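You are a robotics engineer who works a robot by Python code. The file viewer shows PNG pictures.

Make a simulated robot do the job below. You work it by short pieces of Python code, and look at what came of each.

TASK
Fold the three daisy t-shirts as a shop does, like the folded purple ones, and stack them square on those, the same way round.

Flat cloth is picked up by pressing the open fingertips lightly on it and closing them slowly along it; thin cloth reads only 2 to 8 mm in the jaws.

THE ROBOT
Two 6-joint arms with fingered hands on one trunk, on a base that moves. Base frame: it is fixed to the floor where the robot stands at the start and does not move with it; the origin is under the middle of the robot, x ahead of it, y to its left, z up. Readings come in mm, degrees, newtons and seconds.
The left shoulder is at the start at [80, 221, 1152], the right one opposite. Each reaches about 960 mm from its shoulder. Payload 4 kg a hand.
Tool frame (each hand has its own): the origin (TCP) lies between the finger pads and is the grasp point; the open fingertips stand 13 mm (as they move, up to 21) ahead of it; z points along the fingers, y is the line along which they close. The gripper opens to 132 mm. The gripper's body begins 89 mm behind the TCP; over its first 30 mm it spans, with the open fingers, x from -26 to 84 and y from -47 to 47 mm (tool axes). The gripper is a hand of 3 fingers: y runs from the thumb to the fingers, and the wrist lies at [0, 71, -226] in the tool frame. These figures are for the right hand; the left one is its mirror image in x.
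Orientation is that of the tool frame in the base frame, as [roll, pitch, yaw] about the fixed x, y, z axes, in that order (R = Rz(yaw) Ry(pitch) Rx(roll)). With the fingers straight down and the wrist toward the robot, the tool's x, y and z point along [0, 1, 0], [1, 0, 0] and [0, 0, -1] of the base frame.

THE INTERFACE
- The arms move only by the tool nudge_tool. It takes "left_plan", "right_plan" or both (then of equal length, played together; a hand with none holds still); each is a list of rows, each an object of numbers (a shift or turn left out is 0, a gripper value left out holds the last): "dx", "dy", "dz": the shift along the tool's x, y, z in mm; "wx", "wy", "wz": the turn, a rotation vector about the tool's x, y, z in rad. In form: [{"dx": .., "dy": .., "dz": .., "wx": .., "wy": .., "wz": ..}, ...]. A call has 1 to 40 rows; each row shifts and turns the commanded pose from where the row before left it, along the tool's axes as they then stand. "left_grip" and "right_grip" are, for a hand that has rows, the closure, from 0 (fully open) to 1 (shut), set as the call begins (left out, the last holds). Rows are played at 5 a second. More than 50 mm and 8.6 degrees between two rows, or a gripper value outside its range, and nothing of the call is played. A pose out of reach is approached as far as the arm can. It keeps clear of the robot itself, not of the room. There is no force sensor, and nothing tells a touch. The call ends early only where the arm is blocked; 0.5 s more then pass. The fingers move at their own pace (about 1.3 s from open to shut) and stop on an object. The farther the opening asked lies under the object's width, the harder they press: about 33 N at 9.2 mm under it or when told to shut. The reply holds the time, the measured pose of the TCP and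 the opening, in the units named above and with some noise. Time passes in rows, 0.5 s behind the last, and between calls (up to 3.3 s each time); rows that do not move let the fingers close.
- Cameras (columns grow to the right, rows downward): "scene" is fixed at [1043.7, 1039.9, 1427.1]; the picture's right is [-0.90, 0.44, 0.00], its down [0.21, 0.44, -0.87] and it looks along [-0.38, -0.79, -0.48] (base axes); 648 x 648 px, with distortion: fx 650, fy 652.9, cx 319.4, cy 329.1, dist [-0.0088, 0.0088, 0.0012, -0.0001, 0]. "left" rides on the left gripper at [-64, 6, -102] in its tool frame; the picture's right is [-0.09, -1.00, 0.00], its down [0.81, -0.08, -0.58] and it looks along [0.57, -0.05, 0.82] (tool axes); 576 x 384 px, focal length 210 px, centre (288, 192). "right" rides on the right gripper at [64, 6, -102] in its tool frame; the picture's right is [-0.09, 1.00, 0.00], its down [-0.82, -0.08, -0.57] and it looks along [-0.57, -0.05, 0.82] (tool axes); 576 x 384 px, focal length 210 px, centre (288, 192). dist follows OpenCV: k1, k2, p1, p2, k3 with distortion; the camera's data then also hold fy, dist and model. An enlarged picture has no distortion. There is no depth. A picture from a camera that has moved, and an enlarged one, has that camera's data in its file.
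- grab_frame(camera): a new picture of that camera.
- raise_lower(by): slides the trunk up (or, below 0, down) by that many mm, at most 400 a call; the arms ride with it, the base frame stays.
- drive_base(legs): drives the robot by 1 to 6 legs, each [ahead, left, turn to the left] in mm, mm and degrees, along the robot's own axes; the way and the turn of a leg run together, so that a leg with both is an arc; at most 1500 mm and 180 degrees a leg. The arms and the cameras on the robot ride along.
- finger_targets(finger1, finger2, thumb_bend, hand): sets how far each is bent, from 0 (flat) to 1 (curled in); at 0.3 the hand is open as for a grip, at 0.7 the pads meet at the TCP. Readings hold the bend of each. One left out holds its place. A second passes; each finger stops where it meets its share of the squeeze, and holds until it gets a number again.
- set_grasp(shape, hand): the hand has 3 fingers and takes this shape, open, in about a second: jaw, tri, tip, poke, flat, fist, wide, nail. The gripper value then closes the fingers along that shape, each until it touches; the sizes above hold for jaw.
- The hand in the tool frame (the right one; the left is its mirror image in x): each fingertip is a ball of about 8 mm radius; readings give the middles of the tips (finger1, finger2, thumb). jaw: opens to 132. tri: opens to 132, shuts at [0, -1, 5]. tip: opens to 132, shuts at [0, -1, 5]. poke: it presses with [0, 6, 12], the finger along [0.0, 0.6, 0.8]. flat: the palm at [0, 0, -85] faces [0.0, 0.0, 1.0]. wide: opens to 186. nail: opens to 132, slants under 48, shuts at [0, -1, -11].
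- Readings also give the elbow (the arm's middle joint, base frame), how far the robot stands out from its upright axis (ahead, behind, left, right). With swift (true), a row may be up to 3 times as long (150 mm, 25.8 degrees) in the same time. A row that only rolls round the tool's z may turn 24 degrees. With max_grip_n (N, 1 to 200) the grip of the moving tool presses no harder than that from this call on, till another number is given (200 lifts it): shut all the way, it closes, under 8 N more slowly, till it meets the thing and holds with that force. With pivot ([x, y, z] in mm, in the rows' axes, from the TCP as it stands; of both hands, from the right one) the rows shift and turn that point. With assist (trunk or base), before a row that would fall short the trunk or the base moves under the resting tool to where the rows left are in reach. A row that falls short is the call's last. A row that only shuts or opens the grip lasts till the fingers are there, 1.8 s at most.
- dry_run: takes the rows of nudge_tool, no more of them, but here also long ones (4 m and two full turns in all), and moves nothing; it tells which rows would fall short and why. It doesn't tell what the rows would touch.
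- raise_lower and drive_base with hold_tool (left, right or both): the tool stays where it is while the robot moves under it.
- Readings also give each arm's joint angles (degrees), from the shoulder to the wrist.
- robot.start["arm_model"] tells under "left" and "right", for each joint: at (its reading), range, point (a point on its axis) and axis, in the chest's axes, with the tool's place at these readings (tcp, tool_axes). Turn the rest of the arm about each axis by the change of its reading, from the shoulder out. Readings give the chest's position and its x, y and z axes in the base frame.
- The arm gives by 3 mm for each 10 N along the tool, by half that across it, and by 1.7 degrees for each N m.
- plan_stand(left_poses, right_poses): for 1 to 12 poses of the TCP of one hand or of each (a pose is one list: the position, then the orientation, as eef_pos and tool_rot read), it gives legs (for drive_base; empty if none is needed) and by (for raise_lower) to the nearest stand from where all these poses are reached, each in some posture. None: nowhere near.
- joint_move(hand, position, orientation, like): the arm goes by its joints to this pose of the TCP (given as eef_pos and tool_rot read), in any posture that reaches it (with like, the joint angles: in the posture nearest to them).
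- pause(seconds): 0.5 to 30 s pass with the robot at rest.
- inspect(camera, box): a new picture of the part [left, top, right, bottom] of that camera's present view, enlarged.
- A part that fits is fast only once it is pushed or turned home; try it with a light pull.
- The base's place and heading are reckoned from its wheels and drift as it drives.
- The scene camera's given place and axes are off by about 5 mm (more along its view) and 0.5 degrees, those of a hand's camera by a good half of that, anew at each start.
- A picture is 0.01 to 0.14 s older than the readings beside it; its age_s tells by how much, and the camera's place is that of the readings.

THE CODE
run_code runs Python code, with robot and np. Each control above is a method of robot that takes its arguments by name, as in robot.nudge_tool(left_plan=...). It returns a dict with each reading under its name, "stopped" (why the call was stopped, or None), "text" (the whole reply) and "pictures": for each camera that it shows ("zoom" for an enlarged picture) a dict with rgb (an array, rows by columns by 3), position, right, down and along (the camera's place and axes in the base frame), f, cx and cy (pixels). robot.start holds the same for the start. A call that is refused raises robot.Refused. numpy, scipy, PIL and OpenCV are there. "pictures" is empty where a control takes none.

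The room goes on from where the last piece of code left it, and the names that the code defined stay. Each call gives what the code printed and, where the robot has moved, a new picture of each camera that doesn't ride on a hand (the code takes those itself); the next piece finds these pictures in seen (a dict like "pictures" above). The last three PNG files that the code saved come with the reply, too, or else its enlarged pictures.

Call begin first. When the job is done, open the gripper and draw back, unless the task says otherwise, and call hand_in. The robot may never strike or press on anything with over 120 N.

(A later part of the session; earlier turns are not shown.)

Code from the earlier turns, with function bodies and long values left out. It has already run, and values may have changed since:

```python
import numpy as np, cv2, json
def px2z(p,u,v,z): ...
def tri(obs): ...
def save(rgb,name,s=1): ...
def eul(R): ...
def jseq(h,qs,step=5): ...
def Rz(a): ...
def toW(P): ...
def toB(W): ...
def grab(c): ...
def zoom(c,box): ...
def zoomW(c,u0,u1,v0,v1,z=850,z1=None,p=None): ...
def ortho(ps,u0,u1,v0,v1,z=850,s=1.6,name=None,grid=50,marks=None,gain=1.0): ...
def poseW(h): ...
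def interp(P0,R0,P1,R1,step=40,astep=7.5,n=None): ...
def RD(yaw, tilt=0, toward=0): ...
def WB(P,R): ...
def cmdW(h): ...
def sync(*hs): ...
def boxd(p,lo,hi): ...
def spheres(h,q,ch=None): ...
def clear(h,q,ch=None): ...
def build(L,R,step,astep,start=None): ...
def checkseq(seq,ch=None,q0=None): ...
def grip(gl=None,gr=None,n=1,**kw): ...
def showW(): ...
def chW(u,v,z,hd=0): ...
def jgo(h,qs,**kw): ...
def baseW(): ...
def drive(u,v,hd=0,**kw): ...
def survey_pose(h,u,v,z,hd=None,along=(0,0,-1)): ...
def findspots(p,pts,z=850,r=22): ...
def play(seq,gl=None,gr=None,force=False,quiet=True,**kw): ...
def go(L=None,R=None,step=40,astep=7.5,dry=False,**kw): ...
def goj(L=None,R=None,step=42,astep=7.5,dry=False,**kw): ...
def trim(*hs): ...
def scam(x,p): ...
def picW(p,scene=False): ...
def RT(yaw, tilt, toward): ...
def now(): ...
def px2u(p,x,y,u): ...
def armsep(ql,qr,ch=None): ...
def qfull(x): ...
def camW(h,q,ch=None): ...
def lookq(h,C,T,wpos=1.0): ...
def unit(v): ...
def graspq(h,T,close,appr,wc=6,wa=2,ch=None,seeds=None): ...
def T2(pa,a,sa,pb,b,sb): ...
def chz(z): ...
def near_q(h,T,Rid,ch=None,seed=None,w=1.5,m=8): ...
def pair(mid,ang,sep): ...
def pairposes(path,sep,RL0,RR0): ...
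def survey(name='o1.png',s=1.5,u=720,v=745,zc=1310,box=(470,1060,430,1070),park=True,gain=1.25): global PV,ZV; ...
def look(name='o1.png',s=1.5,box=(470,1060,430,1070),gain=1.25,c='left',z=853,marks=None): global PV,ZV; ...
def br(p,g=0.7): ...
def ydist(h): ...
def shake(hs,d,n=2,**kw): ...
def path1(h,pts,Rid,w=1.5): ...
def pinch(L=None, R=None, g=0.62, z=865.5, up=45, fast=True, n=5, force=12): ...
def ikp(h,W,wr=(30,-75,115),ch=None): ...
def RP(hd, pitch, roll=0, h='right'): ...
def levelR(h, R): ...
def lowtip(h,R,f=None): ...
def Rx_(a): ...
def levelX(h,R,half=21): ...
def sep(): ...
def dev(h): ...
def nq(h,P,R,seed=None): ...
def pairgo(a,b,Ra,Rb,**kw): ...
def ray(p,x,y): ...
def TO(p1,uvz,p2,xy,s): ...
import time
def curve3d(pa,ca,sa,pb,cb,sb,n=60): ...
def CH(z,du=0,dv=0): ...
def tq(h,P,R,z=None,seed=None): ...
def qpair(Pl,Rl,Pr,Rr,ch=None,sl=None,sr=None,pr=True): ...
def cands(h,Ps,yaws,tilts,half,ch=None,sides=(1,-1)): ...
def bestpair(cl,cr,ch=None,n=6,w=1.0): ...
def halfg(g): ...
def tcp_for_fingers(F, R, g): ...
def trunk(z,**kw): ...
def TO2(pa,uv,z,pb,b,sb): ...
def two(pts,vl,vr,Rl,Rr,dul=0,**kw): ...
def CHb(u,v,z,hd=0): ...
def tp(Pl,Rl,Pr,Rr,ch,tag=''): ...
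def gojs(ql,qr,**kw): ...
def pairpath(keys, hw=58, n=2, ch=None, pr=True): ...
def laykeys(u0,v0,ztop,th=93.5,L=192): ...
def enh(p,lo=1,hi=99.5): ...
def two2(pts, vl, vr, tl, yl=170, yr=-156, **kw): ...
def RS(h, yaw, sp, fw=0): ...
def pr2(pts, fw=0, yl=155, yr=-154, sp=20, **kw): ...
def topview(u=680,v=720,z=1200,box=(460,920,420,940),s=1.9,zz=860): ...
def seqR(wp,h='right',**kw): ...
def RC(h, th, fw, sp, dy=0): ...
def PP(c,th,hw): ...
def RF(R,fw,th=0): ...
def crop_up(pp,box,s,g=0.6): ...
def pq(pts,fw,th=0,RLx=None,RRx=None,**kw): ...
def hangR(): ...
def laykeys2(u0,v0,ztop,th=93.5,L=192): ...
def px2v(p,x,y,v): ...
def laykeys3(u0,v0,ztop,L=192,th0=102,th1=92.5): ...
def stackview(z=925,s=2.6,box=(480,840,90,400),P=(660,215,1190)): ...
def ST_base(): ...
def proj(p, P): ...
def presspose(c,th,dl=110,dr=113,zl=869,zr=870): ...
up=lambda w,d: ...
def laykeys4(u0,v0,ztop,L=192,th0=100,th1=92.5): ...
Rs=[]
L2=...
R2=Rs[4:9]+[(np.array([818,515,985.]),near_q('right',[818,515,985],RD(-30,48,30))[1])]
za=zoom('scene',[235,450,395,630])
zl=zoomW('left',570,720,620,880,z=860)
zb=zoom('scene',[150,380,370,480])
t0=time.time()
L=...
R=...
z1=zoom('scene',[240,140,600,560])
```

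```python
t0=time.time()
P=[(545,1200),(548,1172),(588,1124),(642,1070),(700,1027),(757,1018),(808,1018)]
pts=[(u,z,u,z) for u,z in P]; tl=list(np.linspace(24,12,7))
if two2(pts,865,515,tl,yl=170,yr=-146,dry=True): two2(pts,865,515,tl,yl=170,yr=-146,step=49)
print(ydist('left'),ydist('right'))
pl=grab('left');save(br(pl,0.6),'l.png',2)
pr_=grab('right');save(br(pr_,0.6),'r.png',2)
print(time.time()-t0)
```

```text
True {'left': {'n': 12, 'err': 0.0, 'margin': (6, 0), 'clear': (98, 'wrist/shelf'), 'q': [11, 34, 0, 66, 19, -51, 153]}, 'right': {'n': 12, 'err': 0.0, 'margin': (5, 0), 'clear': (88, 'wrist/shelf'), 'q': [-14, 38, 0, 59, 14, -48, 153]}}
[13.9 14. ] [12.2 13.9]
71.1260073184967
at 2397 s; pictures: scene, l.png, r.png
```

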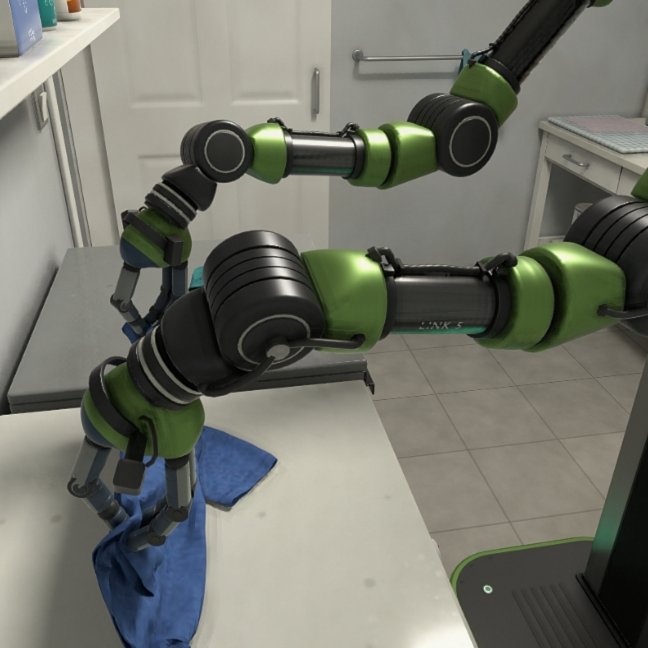

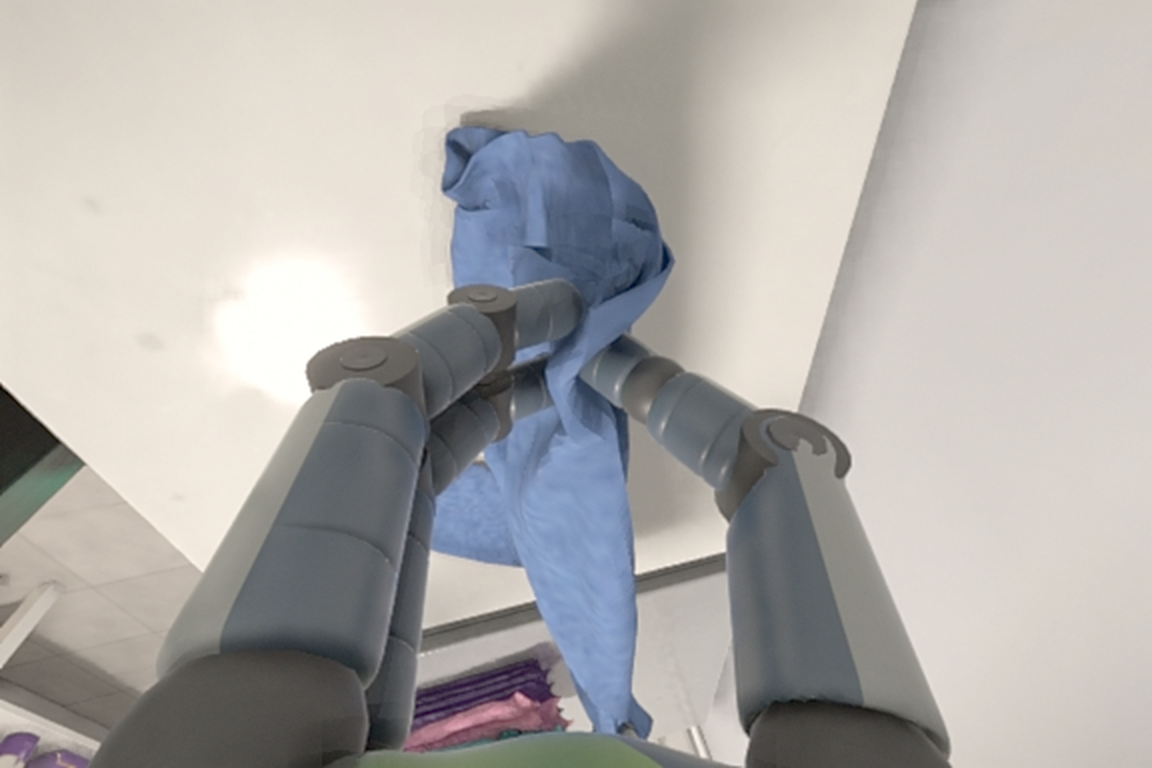

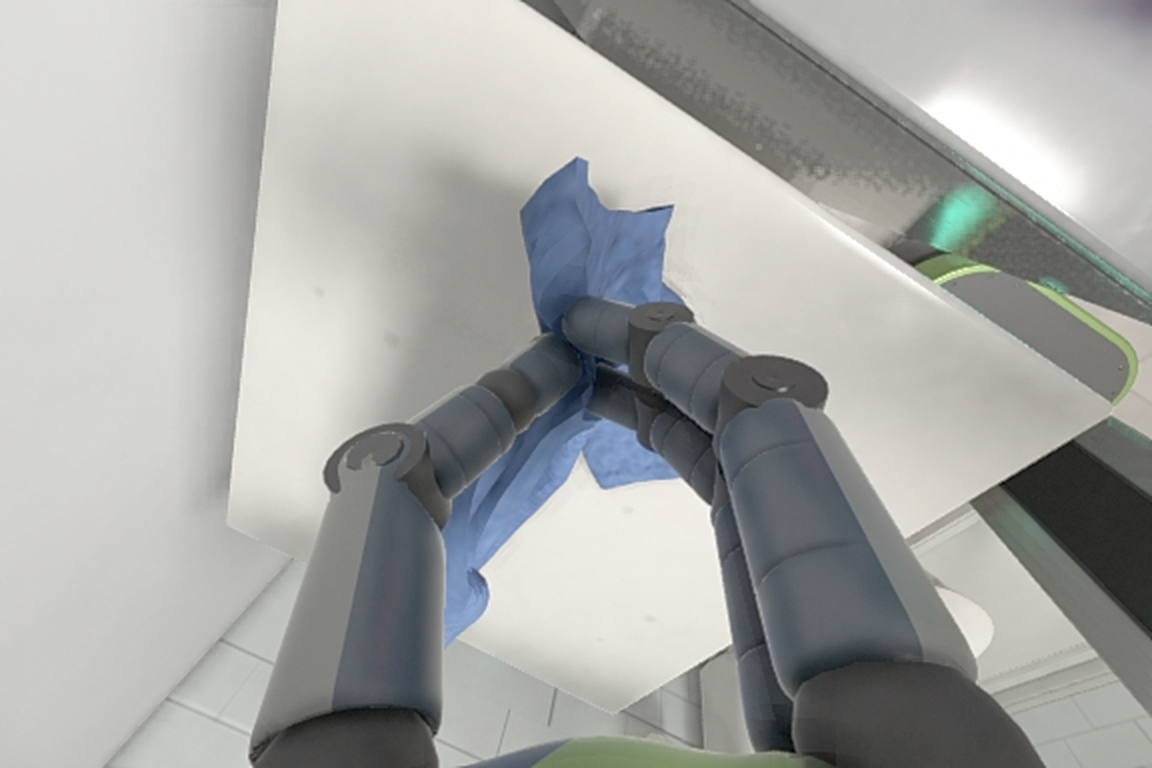

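```python
p=seen['scene']
def px2u(p,x,y,u):
    a=px2z(p,x,y,900.);b=px2z(p,x,y,1000.);t=(u-a[0])/(b[0]-a[0]);return np.round(a+t*(b-a))
print('pink hem',px2v(p,403,520,893),'blue hem',px2v(p,422,502,893),'teal hem',px2v(p,375,543,915))
print('pink pit',px2v(p,355,384,650),'blue pit',px2v(p,341,392,650),'teal pit',px2v(p,330,390,680))
print('pink slv',px2v(p,352,398,595),'blue slv',px2v(p,331,412,600),'teal slv',px2v(p,315,420,620))
for xy in [(205,502),(206,570),(190,645),(277,459),(229,507)]: print(np.round(px2z(p,*xy,858)))
print('left',[np.round(px2z(pl,x/2,y/2,860)) for x,y in [(447,135),(443,190),(453,280),(485,462)]])
z1=zoom('scene',[70,470,250,648]);save(enh(z1),'z.png',1.3)
zl=zoom('left',[200,40,360,170]);save(enh(zl),'z2.png',1.6)
```

```text
pink hem [ 937.  893. 1246.] blue hem [ 929.  893. 1252.] teal hem [ 963.  915. 1268.]
pink pit [ 820.  650. 1127.] blue pit [ 833.  650. 1123.] teal pit [ 859.  680. 1151.]
pink slv [ 792.  595. 1069.] blue slv [ 816.  600. 1064.] teal slv [ 843.  620. 1077.]
[909. 446. 858.]
[939. 546. 858.]
[980. 625. 858.]
[799. 411. 858.]
[885. 467. 858.]
left [array([781., 917., 860.]), array([773., 892., 860.]), array([766., 842., 860.]), array([753., 689., 860.])]
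at 2397 s; pictures: z.png, z2.png
```

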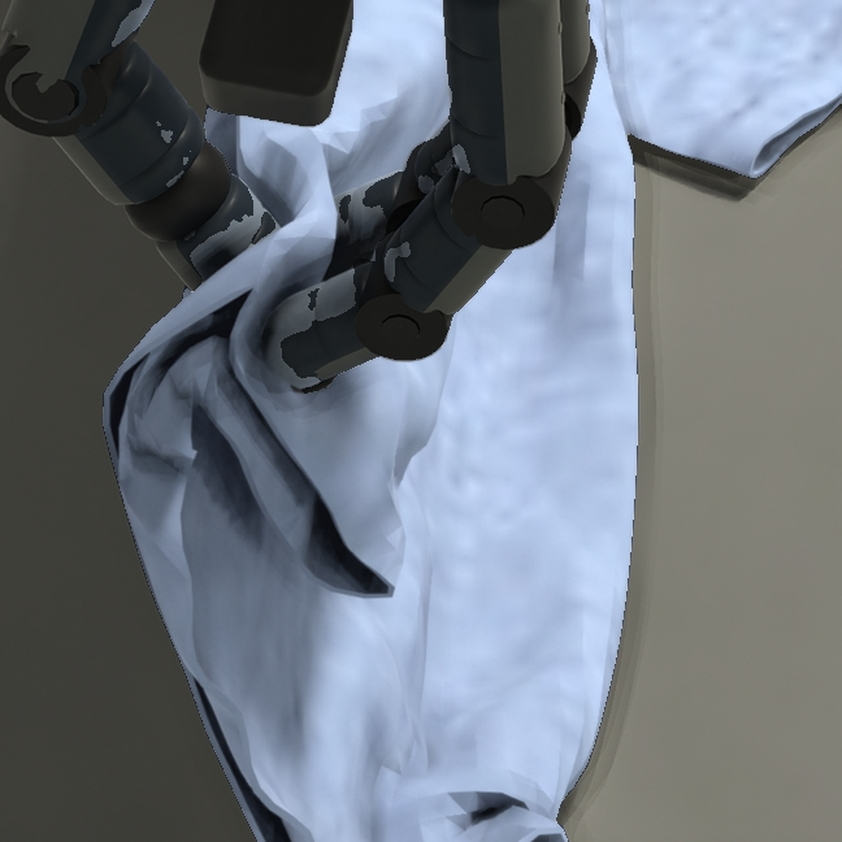

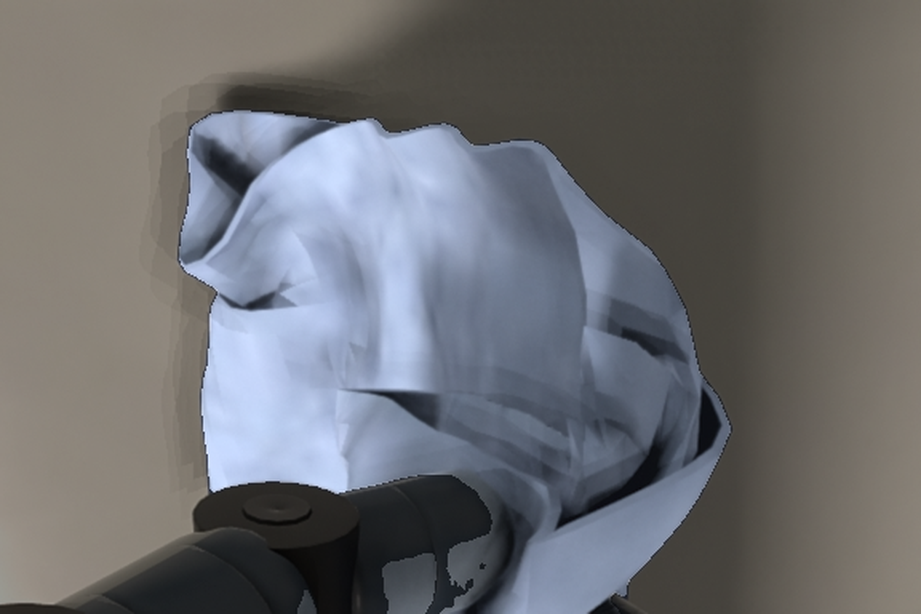

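```python
p=grab('scene')
print('pink hem',px2v(p,403,520,893),'blue hem',px2v(p,422,502,893),px2v(p,422,502,910),'teal hem',px2v(p,375,543,915))
print('pink pit',px2v(p,355,384,650),'blue pit',px2v(p,341,392,680),'teal pit',px2v(p,330,390,680))
print('pink slv',px2v(p,352,398,590),'blue slv',px2v(p,331,412,620),'teal slv',px2v(p,315,420,625))
for xy in [(205,502),(206,570),(190,645),(277,459),(229,507)]: print(np.round(px2z(p,*xy,858)))
zr=zoom('right',[200,60,380,300]);save(enh(zr),'z2.png',1.6)
```

```text
pink hem [571. 893. 999.] blue hem [ 555.  893. 1018.] [ 562.  910. 1035.] teal hem [ 602.  915. 1000.]
pink pit [558. 650. 980.] blue pit [582. 680. 992.] teal pit [595. 680. 996.]
pink slv [546. 590. 916.] blue slv [581. 620. 919.] teal slv [603. 625. 913.]
[750. 690. 858.]
[752. 793. 858.]
[769. 880. 858.]
[654. 627. 858.]
[722. 704. 858.]
at 2397 s; pictures: z2.png
```

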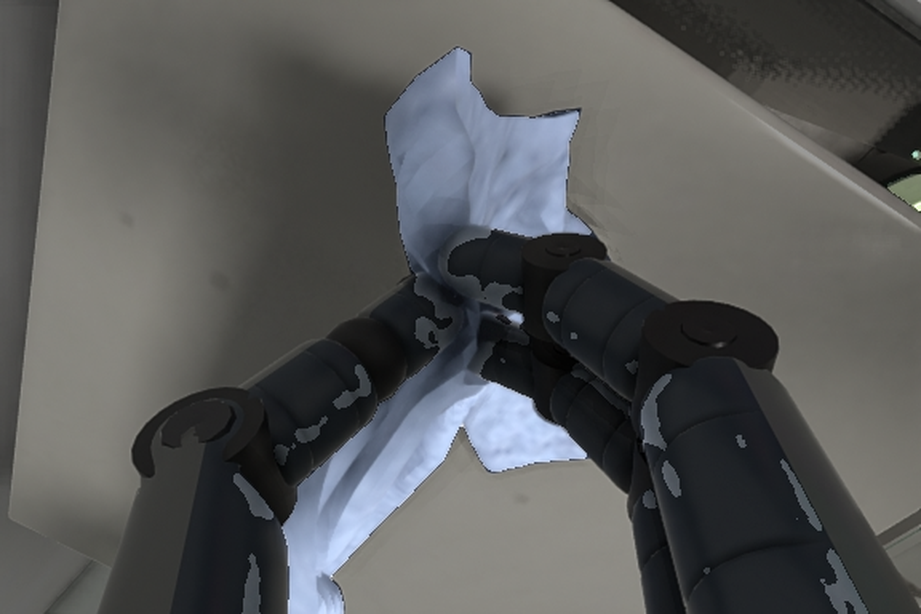

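```python
t0=time.time()
Rk=[(816,518,1006),(772,524,997),(727,531,965),(694,537,930),(675,541,904),(663,543,888)]
Lk=[(846,869,988),(812,875,982),(770,882,958),(736,888,925),(715,891,902),(701,893,888)]
tl=list(np.linspace(14,32,6))
L=[(p_,RD(168,t,0)) for p_,t in zip(Lk,tl)];R=[(p_,RD(-143,t,0)) for p_,t in zip(Rk,tl)]
if go(L=L,R=R,dry=True):
    go(L=L,R=R,step=35)
    grip(gl=0.72,gr=0.72,n=2)
    L=[(np.array(Lk[-1])+d,RD(168,t,0)) for d,t in (([-14,0,17],32),([-34,0,58],30),([-50,-10,115],25))]
    R=[(np.array(Rk[-1])+d,RD(-143,t,0)) for d,t in (([-14,0,17],32),([-34,0,58],30),([-50,-10,115],25))]
    go(L=L,R=R,step=48)
    ql=near_q('left',[710,720,1200],RD(100,35,0)); qr=near_q('right',[600,450,1140],RD(-115,18,20))
    gojs(ql[0],qr[0],gl=0.0,gr=0.05)
    look('o1.png',1.9,(540,920,440,980),z=860)
print(time.time()-t0)
```

```text
True {'left': {'n': 10, 'err': 0.0, 'margin': (22, 0), 'clear': (41, 'fing/tops'), 'q': [19, 8, 0, 74, 66, -28, 101]}, 'right': {'n': 10, 'err': 0.0, 'margin': (13, 9), 'clear': (45, 'fing/tops'), 'q': [-25, 6, 0, 78, 1, -16, 159]}}
sep (170, 'thumb/thumb')
91.97060298919678
at 2406 s; pictures: scene, o1.png
```

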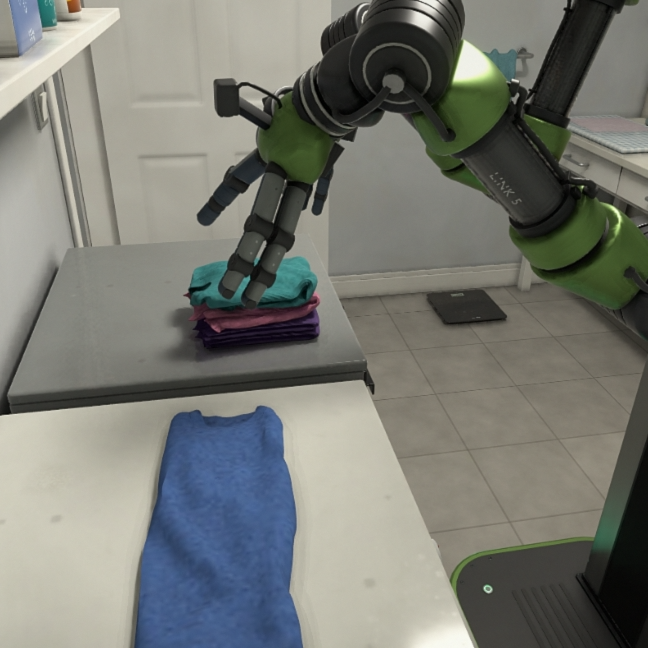

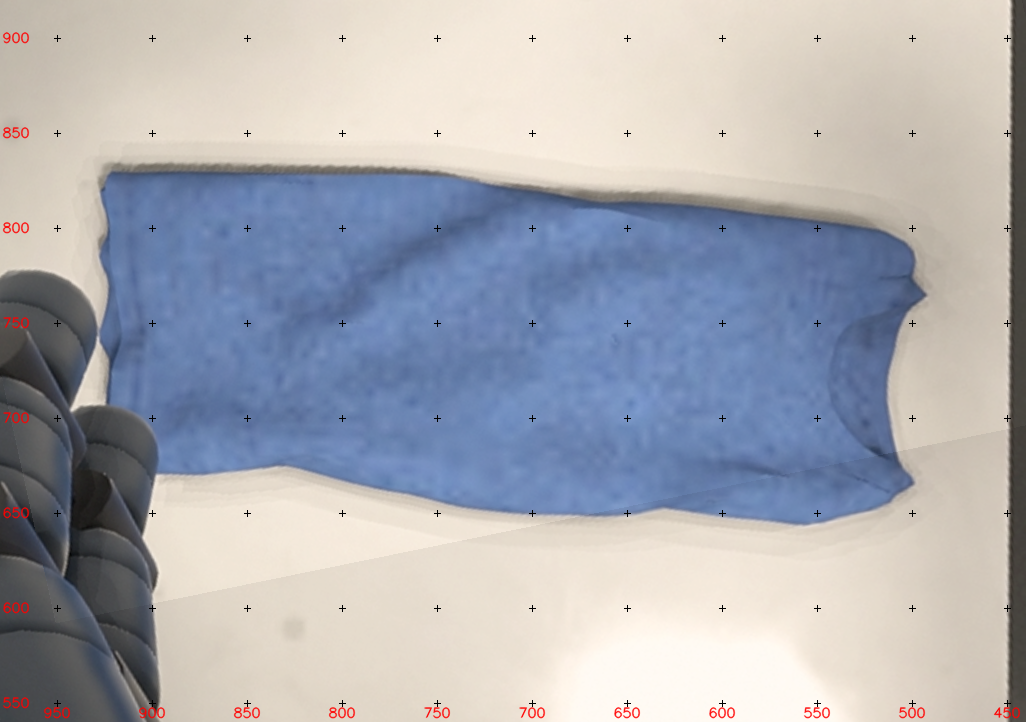

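```python
t0=time.time()
drive(48,568);trunk(1400)
keysP=[((737,718),-4),((704,703),3),((672,688),10)]
PLs=[];PRs=[]
for c,th in keysP:
    l,r=presspose(c,th,zl=870,zr=871);PLs.append(l);PRs.append(r)
ql=near_q('left',*up(PLs[0],70));qr=near_q('right',*up(PRs[0],70))
qm=near_q('right',[630,490,1030],RD(-108,15,20)); qlm=near_q('left',[700,850,1030],RD(90,15,0))
gojs(qlm[0],qm[0],gl=0.0,gr=0.05)
gojs(ql[0],qr[0])
go(L=[up(PLs[0],15),PLs[0]],R=[up(PRs[0],15),PRs[0]],step=30)
showW()
go(L=PLs[1:],R=PRs[1:],step=22)
go(L=up(PLs[-1],80),R=up(PRs[-1],80),step=40)
ql=near_q('left',[660,720,1150],RD(100,35,0)); qr=near_q('right',[600,450,1030],RD(-100,20,20))
gojs(ql[0],qr[0],gl=0.0,gr=0.59)
look('o1.png',1.9,(480,860,430,950),z=860)
print(time.time()-t0)
```

```text
base [ 49.2 567.3  -0.1]
sep (170, 'thumb/thumb')
sep (89, 'thumb/thumb')
left [744.6 828.5 868.8] cmd [744.7 827.7 870. ] yaw 86 z [   0.    0. -100.] gap 130.7 q [ 10.  43.  44.  39. -97.  77.]
right [728.9 606.7 871.8] cmd [729.1 605.3 871. ] yaw -94 z [   0.   -0. -100.] gap 124.6 q [-18.  42.  46.  38. -75. 106.]
t 2413.9 base [ 49.2 567.2] -0.1 chest z 1399.5
sep (90, 'thumb/thumb')
71.38603615760803
at 2419 s; pictures: scene, o1.png
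```

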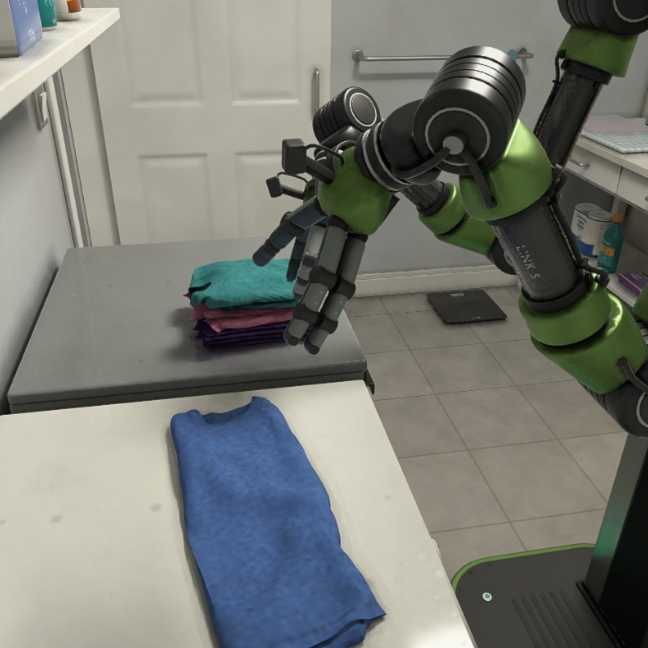

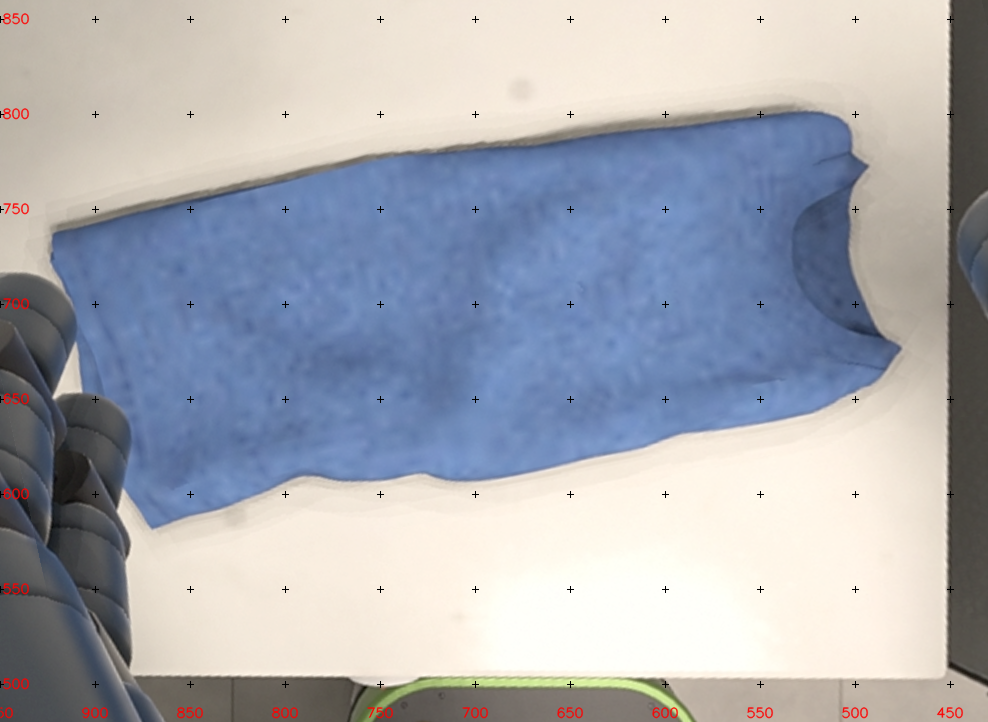

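```python
drive(66,567)
Rl1=RD(100,-3,0); Rr1,dep=levelX('right',RD(-72,36,17),half=34)
print('pick');pairpath([(694.5,703.5,866,9,Rl1,Rr1),(694.5,703.5,906,9,Rl1,Rr1)],hw=49,ch=CH(1400,0,0))
print('mid');pairpath([(694.5,703.5,1046,9,Rl1,Rr1)],hw=49,ch=CH(1540,0,0))
rot3=[(688,700,1080,11,RD(103,0,0),RD(-70,37,18)),(678,695,1130,18,RD(110,4,0),RD(-64,40,21)),(672,690,1185,35,RD(125,9,0),RD(-51,43,30)),(672,688,1212,55,RD(141,13,0),RD(-35,46,42)),(676,688,1218,75,RD(156,18,0),RD(-20,48,48)),(684,688,1218,93,RD(166,23,0),RD(-10,50,50))]
print('rot');pairpath(rot3,hw=49,ch=CH(1560,0,0))
def laykeys5(u0,v0,ztop,L=190,th0=102,th1=93):
    ks=[]
    for du,dz,tl,tr,tw,f in((150,L+40,25,51,47,.6),(185,L+8,26,53,43,1),(174,L-10,26,53,43,1),(135,L-42,27,52,45,.8),(83,L-82,29,51,46,.5),(37,L-126,32,51,45,.2),(12,44,34,52,43,0),(0,27,36,53,42,0)):
        ks.append((u0+du,round(v0+du*np.tan(np.radians(th1-90))),ztop+dz,th1+f*(th0-th1),RD(166,tl,0),RD(-10,tr,tw)))
    return ks
print('land');pairpath(laykeys5(561,226,965),hw=49,ch=CH(1560,-5,-451))
showW()
```

```text
base [ 66.3 568.5  -0.3]
pick
(694.5, 703.5, 866, 9) L [ -1  36  56  39 -87 102] e0 a0 (51, 'fing/tops') R [-36  13  85  24 -58  91] e0 a0 (37, 'thumb/tops') (29, 'hand/cam')
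(694.5, 703.5, 906, 9) L [ -1  36  63  39 -92 106] e0 a0 (91, 'fing/tops') R [-36  14  91  23 -64  94] e0 a0 (77, 'thumb/tops') (29, 'hand/cam')
mid
(694.5, 703.5, 1046, 9) L [ -1  36  63  39 -92 106] e0 a0 (31, 'wrist/shelf') R [-36  14  91  23 -64  94] e0 a0 (217, 'thumb/tops') (29, 'hand/cam')
rot
(688, 700, 1080, 11) L [ -1  32  72  39 -91 109] e0 a0 (40, 'wrist/shelf') R [-31  12  94  34 -68  86] e0 a0 (203, 'cam/shelf') (22, 'hand/cam')
(678, 695, 1130, 18) L [ -1  28  86  37 -92 119] e0 a0 (67, 'cam/shelf') R [-30  11 103  35 -76  83] e0 a0 (197, 'cam/shelf') (21, 'hand/cam')
(672, 690, 1185, 35) L [ -1  24 101  31 -90 134] e0 a0 (59, 'cam/shelf') R [-25  14 109  42 -91  74] e0 a1 (194, 'cam/shelf') (20, 'hand/cam')
(672, 688, 1212, 55) L [ -2  20 111  23 -85 147] e0 a0 (89, 'cam/shelf') R [ -19   18  107   50 -103   60] e0 a1 (170, 'fing/shelf') (24, 'hand/cam')
(676, 688, 1218, 75) L [ -3  15 118  13 -77 160] e0 a1 (105, 'thumb/shelf') R [ -17   21  103   50 -107   46] e0 a4 (147, 'fing/shelf') (29, 'hand/cam')
(684, 688, 1218, 93) L [ -4  10 122  10 -69 164] e0 a5 (117, 'thumb/shelf') R [ -16   23  100   47 -107   34] e0 a6 (125, 'fing/shelf') (31, 'hand/cam')
land
(711, 234, 1195, 98.4) L [ -4  10 116  10 -62 164] e0 a4 (105, 'thumb/shelf') R [ -15   28   89   43 -107   28] e0 a1 (103, 'wrist/shelf') (26, 'hand/cam')
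(746, 236, 1163, 102) L [ -4  12 107  10 -54 164] e0 a3 (99, 'thumb/shelf') R [-15  30  79  39 -99  21] e0 a1 (78, 'wrist/shelf') (21, 'hand/cam')
(735, 235, 1145, 102) L [ -4  10 107  10 -52 164] e0 a3 (116, 'hand/shelf') R [-16  28  80  39 -98  21] e0 a1 (89, 'wrist/shelf') (21, 'hand/cam')
(696, 233, 1113, 100.2) L [ -5   2 110   9 -46 164] e0 a2 (165, 'hand/shelf') R [-16  22  84  40 -98  21] e0 a1 (126, 'wrist/shelf') (24, 'hand/cam')
(644, 230, 1073, 97.5) L [ -6  -8 113   9 -37 164] e0 a2 (229, 'fing/tops') R [-17  14  90  40 -96  20] e0 a1 (184, 'wrist/shelf') (25, 'hand/cam')
(598, 228, 1029, 94.8) L [ -7 -16 111  11 -25 161] e0 a3 (182, 'fing/tops') R [-19   6  93  39 -91  19] e0 a1 (175, 'thumb/tops') (25, 'hand/cam')
(573, 227, 1009, 93) L [ -7 -20 110  16 -18 156] e0 a3 (160, 'fing/tops') R [-21   1  95  37 -86  18] e0 a1 (153, 'thumb/tops') (24, 'hand/cam')
(561, 226, 992, 93) L [ -8 -20 110  12 -21 161] e0 a7 (148, 'fing/tops') R [-22  -2  95  37 -82  17] e0 a1 (135, 'thumb/tops') (21, 'hand/cam')
left [ 674.7  720.4 1151.4] cmd [ 674.7  720.4 1151.4] yaw 98 z [ 58.  -0. -82.] gap 130.8 q [   0.   20.  127.   40. -100.  112.]
right [ 615.   450.6 1033.5] cmd [ 615.   450.6 1033.5] yaw -99 z [ 33.  12. -94.] gap 53.6 q [ -1.  10. 122.  46. -97. 115.]
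t 2420.6 base [ 66.3 568.5] -0.3 chest z 1400.6
at 2421 s; pictures: scene
```

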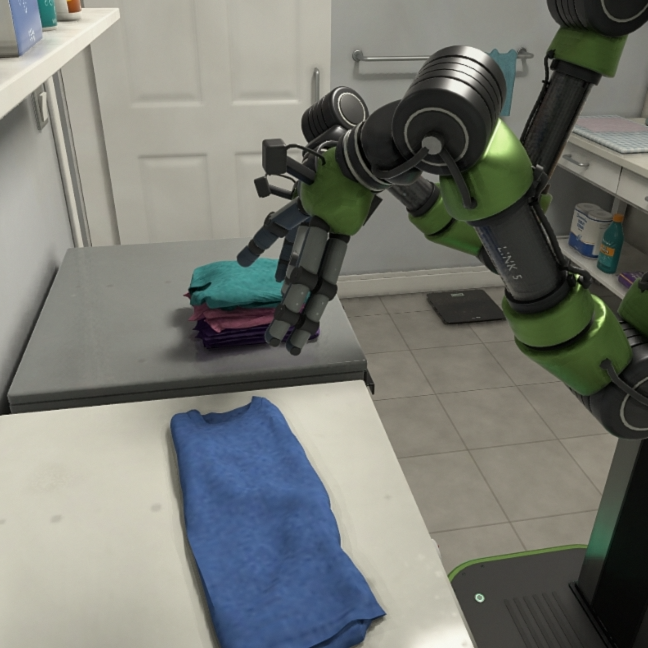

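```python
t0=time.time()
PL=np.array([742.9,711.3]);PR=np.array([646,696.0])
ql=near_q('left',[*PL,915],Rl1); qm=near_q('right',[580,570,980],RD(-90,30,12))
gojs(ql[0],qm[0],gl=0.57,gr=0.57)
go(L=([*PL,915],Rl1),R=([*PR,915],Rr1))
go(L=([*PL,864.5],Rl1),R=([*PR,866],Rr1),step=18)
grip(gl=1.0,gr=1.0,n=5,max_grip_n=24)
print(ydist('left'),ydist('right'))
go(L=([*PL,906],Rl1),R=([*PR,906],Rr1),step=20)
print(ydist('left'),ydist('right'))
z1=zoom('scene',[150,380,400,648]);save(enh(z1),'z.png')
if max(ydist('left'))>14 and max(ydist('right'))>14:
    trunk(1545)
    sl,sr,w=pairpath(rot3[:2],hw=49,pr=False);print(w)
    if w>10 and go(L=sl,R=sr,dry=True): go(L=sl,R=sr,step=25,astep=6)
    print(ydist('left'),ydist('right'))
    z2=zoom('scene',[150,220,420,540]);save(enh(z2),'z2.png')
    pl=grab('left');save(br(pl,0.6),'l.png',2)
print(time.time()-t0)
```

```text
sep (117, 'fore/hand')
[39.5 35.8] [38.1 46. ]
[19.  20.2] [17.3 25.3]
21
True {'left': {'n': 4, 'err': 0.0, 'margin': (20, 3), 'clear': (33, 'wrist/shelf'), 'q': [-1, 28, 0, 89, 37, -95, 121]}, 'right': {'n': 4, 'err': 0.0, 'margin': (36, 3), 'clear': (197, 'cam/shelf'), 'q': [-30, 12, 0, 106, 35, -79, 85]}}
[19.2 20.2] [17.3 24.6]
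357.1988925933838
at 2440 s; pictures: scene, z.png, z2.png, l.png
```

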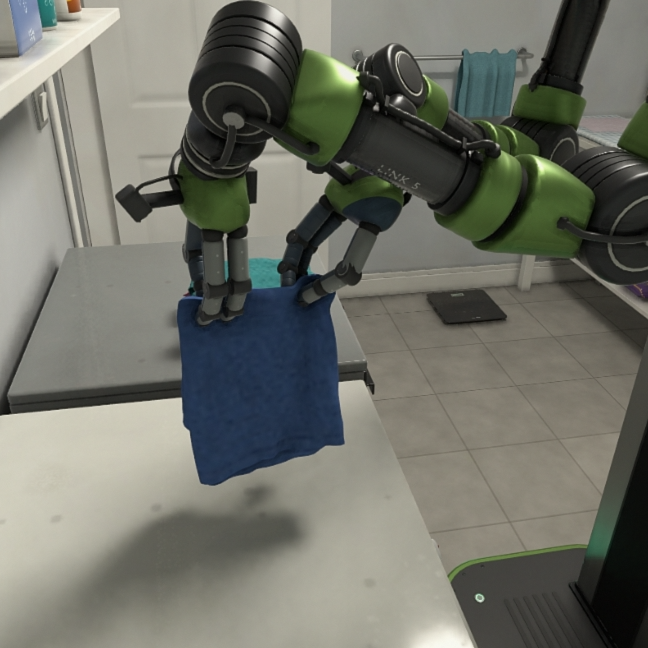

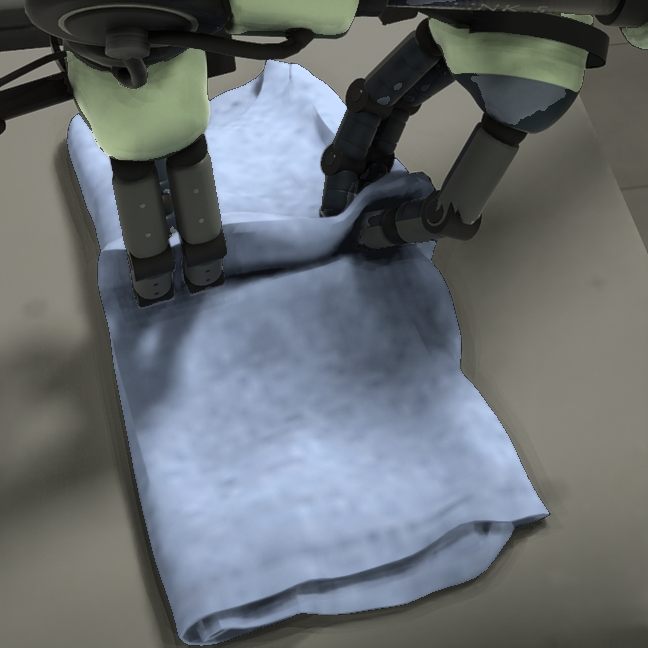

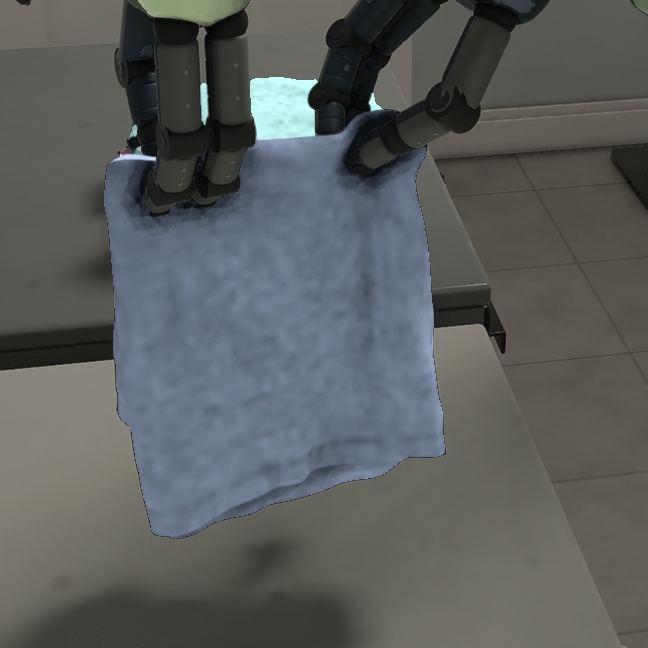

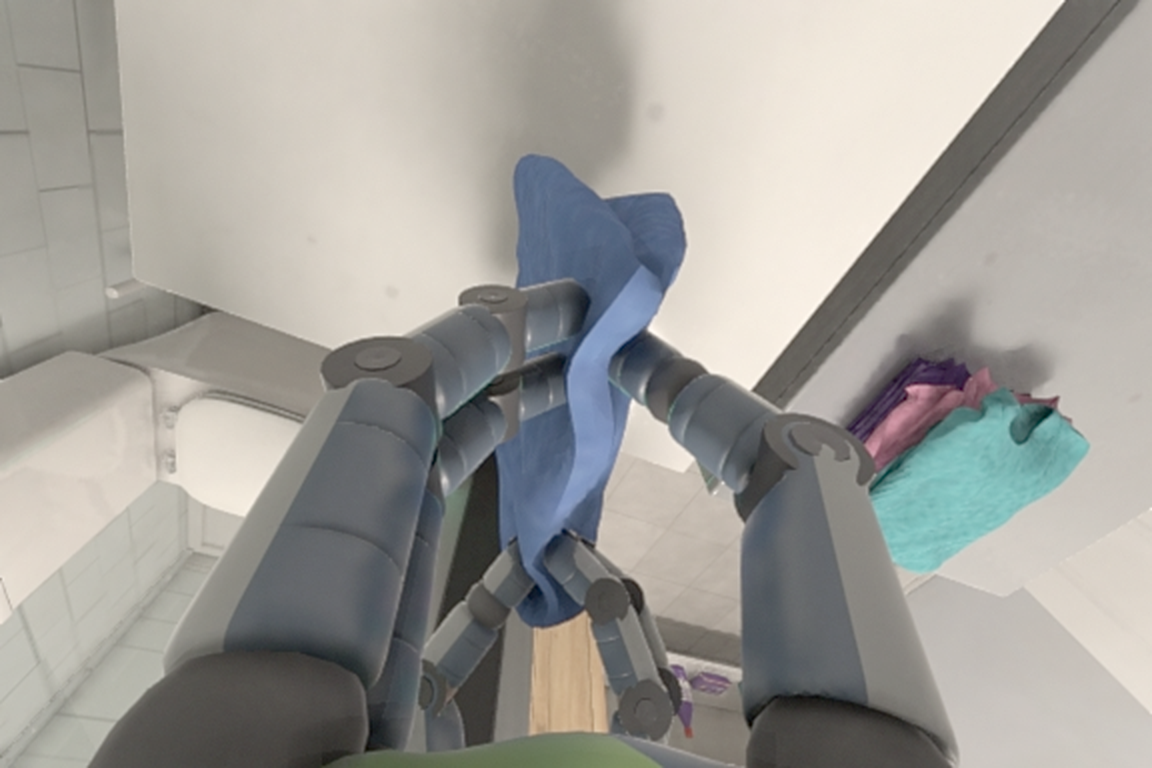

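```python
t0=time.time()
sl,sr,w=pairpath(rot3[2:],hw=49,pr=False);print(w)
if w>10 and go(L=sl,R=sr,dry=True):
    go(L=sl,R=sr,step=25,astep=6)
    drive(62,124)
print(ydist('left'),ydist('right'));showW()
z1=zoom('scene',[150,110,370,330]);save(br(z1,0.7),'z.png')
pl=grab('left');save(br(pl,0.65),'l.png',2)
pr_=grab('right');save(br(pr_,0.65),'r.png',2)
print(time.time()-t0)
```

```text
20
True {'left': {'n': 11, 'err': 0.0, 'margin': (8, 10), 'clear': (56, 'cam/shelf'), 'q': [-4, 11, 0, 124, 10, -72, 164]}, 'right': {'n': 11, 'err': 0.0, 'margin': (8, 8), 'clear': (127, 'fing/shelf'), 'q': [-16, 22, 0, 102, 48, -107, 36]}}
base [ 60.2 118.3  -0.1]
[18.9 18.7] [15.  23.5]
left [ 675.4  289.4 1218.8] cmd [ 675.4  289.4 1218.8] yaw 159 z [ 41.  -1. -91.] gap 2.7 q [ -4.  11. 124.  10. -73. 164.]
right [ 679.4  193.1 1220. ] cmd [ 679.4  193.1 1220. ] yaw -27 z [ 58.  58. -56.] gap 6.1 q [ -16.   22.  103.   48. -107.   36.]
t 2450.2 base [ 60.2 118.3] -0.1 chest z 1544.6
257.2334518432617
at 2451 s; pictures: scene, z.png, l.png, r.png
```

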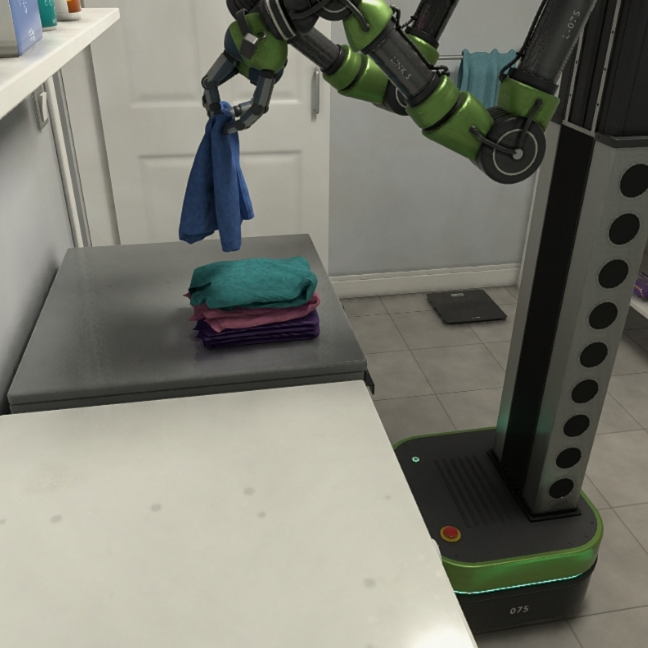

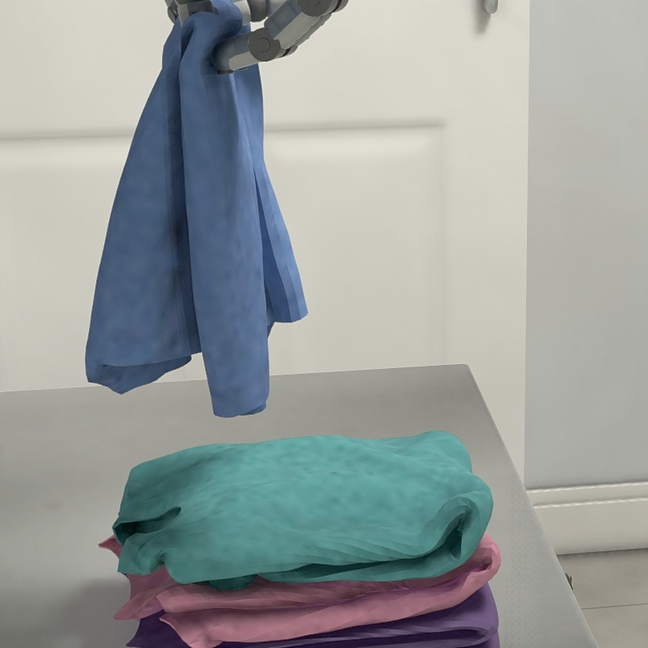

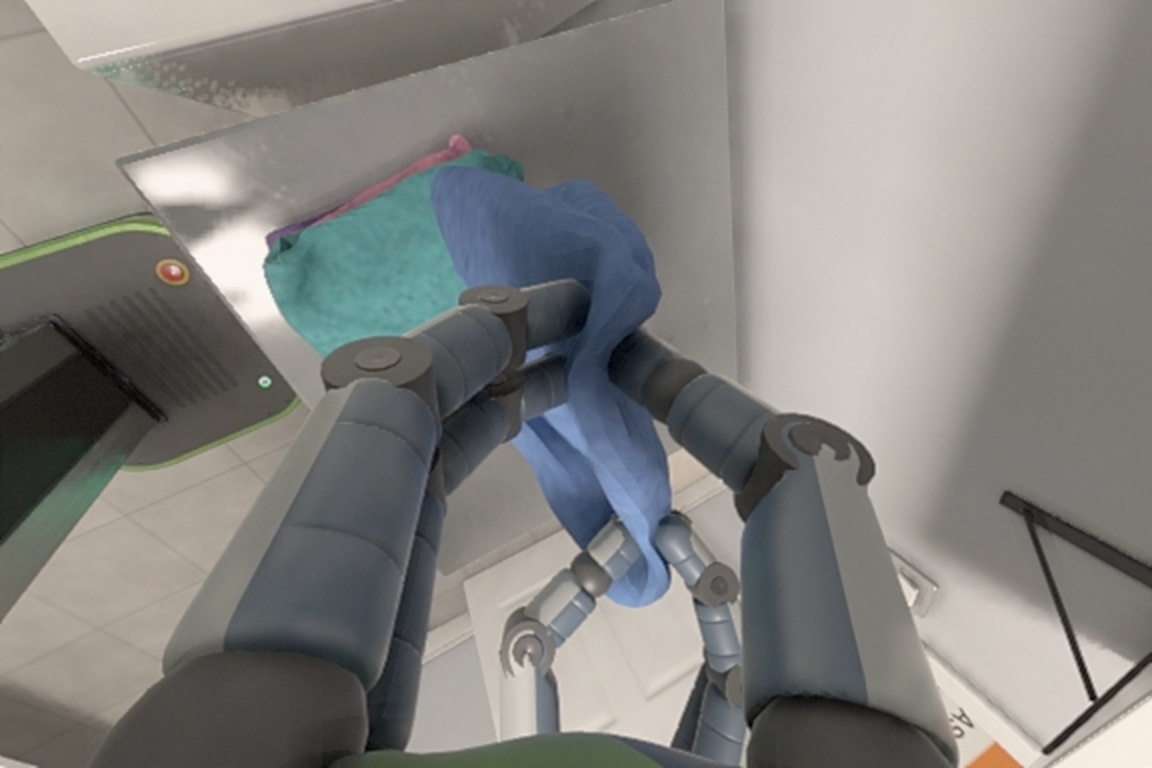

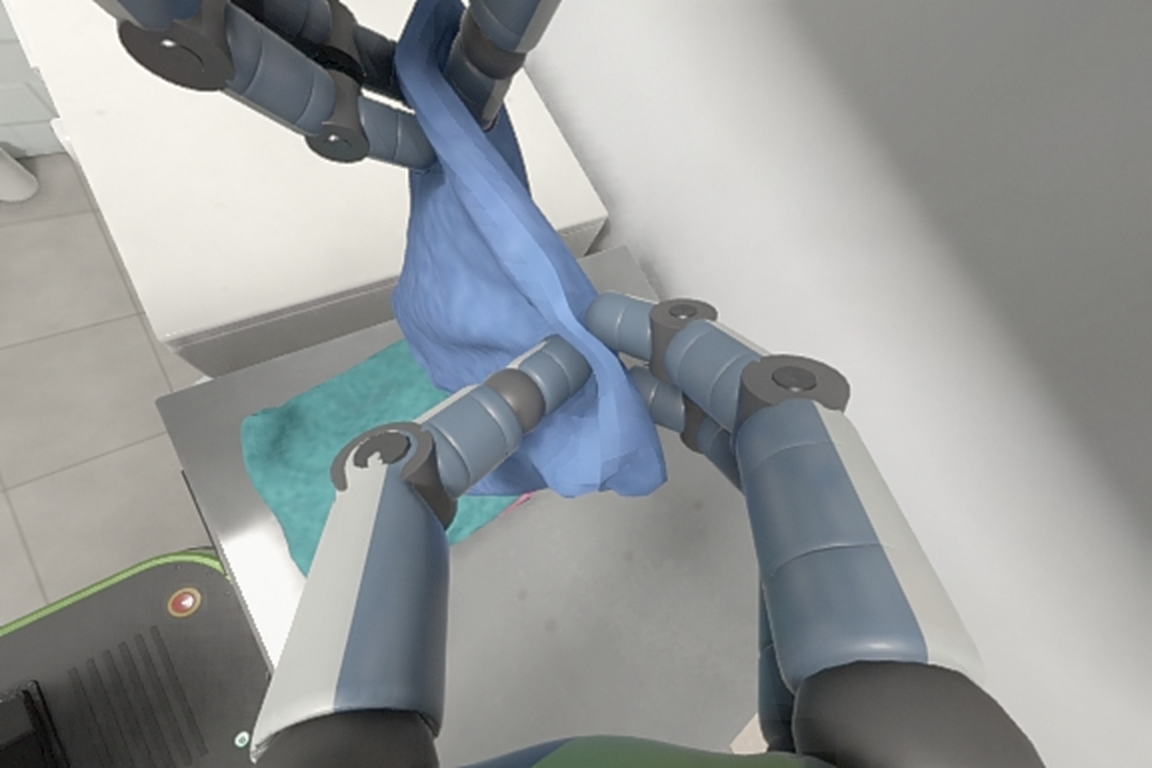

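```python
for nm,p_,xy in [('foldL',pl,(265,265)),('shL',pl,(478,152)),('tipL',pl,(518,165)),('pink hemL',pl,(457,136)),('purple foldL',pl,(266,238)),('foldL r',pr_,(245,417)),('edgeR',pr_,(455,545)),('shR',pr_,(520,497)),('foldR~',pr_,(305,574))]:
    print(nm,[np.round(px2z(p_,xy[0]/2,xy[1]/2,z)[:2]) for z in (888,900,945,955,965)])
print('hem L',tri([(z1,232,410),(pl,445/2,175/2)]),'collar L',tri([(z1,105,365),(pl,580/2,185/2)]))
print('hem R',px2v(z1,305,316,150),px2v(z1,305,316,165),'collar low',px2v(z1,122,393,220))
for xy in [(240,445),(330,436),(435,432),(140,465)]: print(px2v(z1,*xy,180),px2v(z1,*xy,200))
```

```text
foldL [array([532., 297.]), array([535., 298.]), array([548., 304.]), array([550., 305.]), array([553., 306.])]
shL [array([736., 325.]), array([734., 326.]), array([725., 328.]), array([723., 329.]), array([721., 330.])]
tipL [array([768., 304.]), array([765., 306.]), array([753., 311.]), array([750., 312.]), array([747., 313.])]
pink hemL [array([723., 341.]), array([721., 341.]), array([714., 343.]), array([712., 343.]), array([710., 343.])]
purple foldL [array([545., 315.]), array([548., 316.]), array([559., 320.]), array([561., 321.]), array([564., 322.])]
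foldL r [array([538., 326.]), array([541., 322.]), array([550., 306.]), array([552., 303.]), array([554., 299.])]
edgeR [array([644., 137.]), array([644., 138.]), array([642., 142.]), array([641., 143.]), array([641., 143.])]
shR [array([719., 145.]), array([716., 146.]), array([707., 148.]), array([704., 149.]), array([702., 150.])]
foldR~ [array([531., 180.]), array([534., 180.]), array([543., 179.]), array([546., 179.]), array([548., 179.])]
hem L (array([ 686.3,  328.2, 1035.4]), [2.8, 2.8]) collar L (array([ 755.3,  301.6, 1056.2]), [1.3, 1.3])
hem R [ 634.  150. 1023.] [ 636.  165. 1029.] collar low [ 749.  220. 1007.]
[681. 180. 952.] [682. 200. 961.]
[625. 180. 954.] [626. 200. 963.]
[558. 180. 952.] [561. 200. 961.]
[743. 180. 944.] [743. 200. 952.]
at 2451 s; pictures: none, as the robot has not moved
```

```python
t0=time.time()
ks=laykeys5(561,226,960,L=188,th0=105,th1=93)
sl,sr,w=pairpath(ks,hw=48.5,pr=False);print(w)
if w>10 and go(L=sl,R=sr,dry=True): go(L=sl,R=sr,step=33)
z1=zoom('scene',[160,170,350,360]);save(br(z1,0.7),'z.png')
pl=grab('left');save(br(pl,0.65),'l.png',2)
pr_=grab('right');save(br(pr_,0.65),'r.png',2)
print(time.time()-t0)
```

```text
20
True {'left': {'n': 13, 'err': 0.0, 'margin': (8, 0), 'clear': (104, 'hand/shelf'), 'q': [-9, -20, 0, 111, 8, -22, 164]}, 'right': {'n': 13, 'err': 0.0, 'margin': (8, 0), 'clear': (76, 'wrist/shelf'), 'q': [-22, -2, 0, 97, 37, -84, 18]}}
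205.60021996498108
at 2455 s; pictures: scene, z.png, l.png, r.png
```

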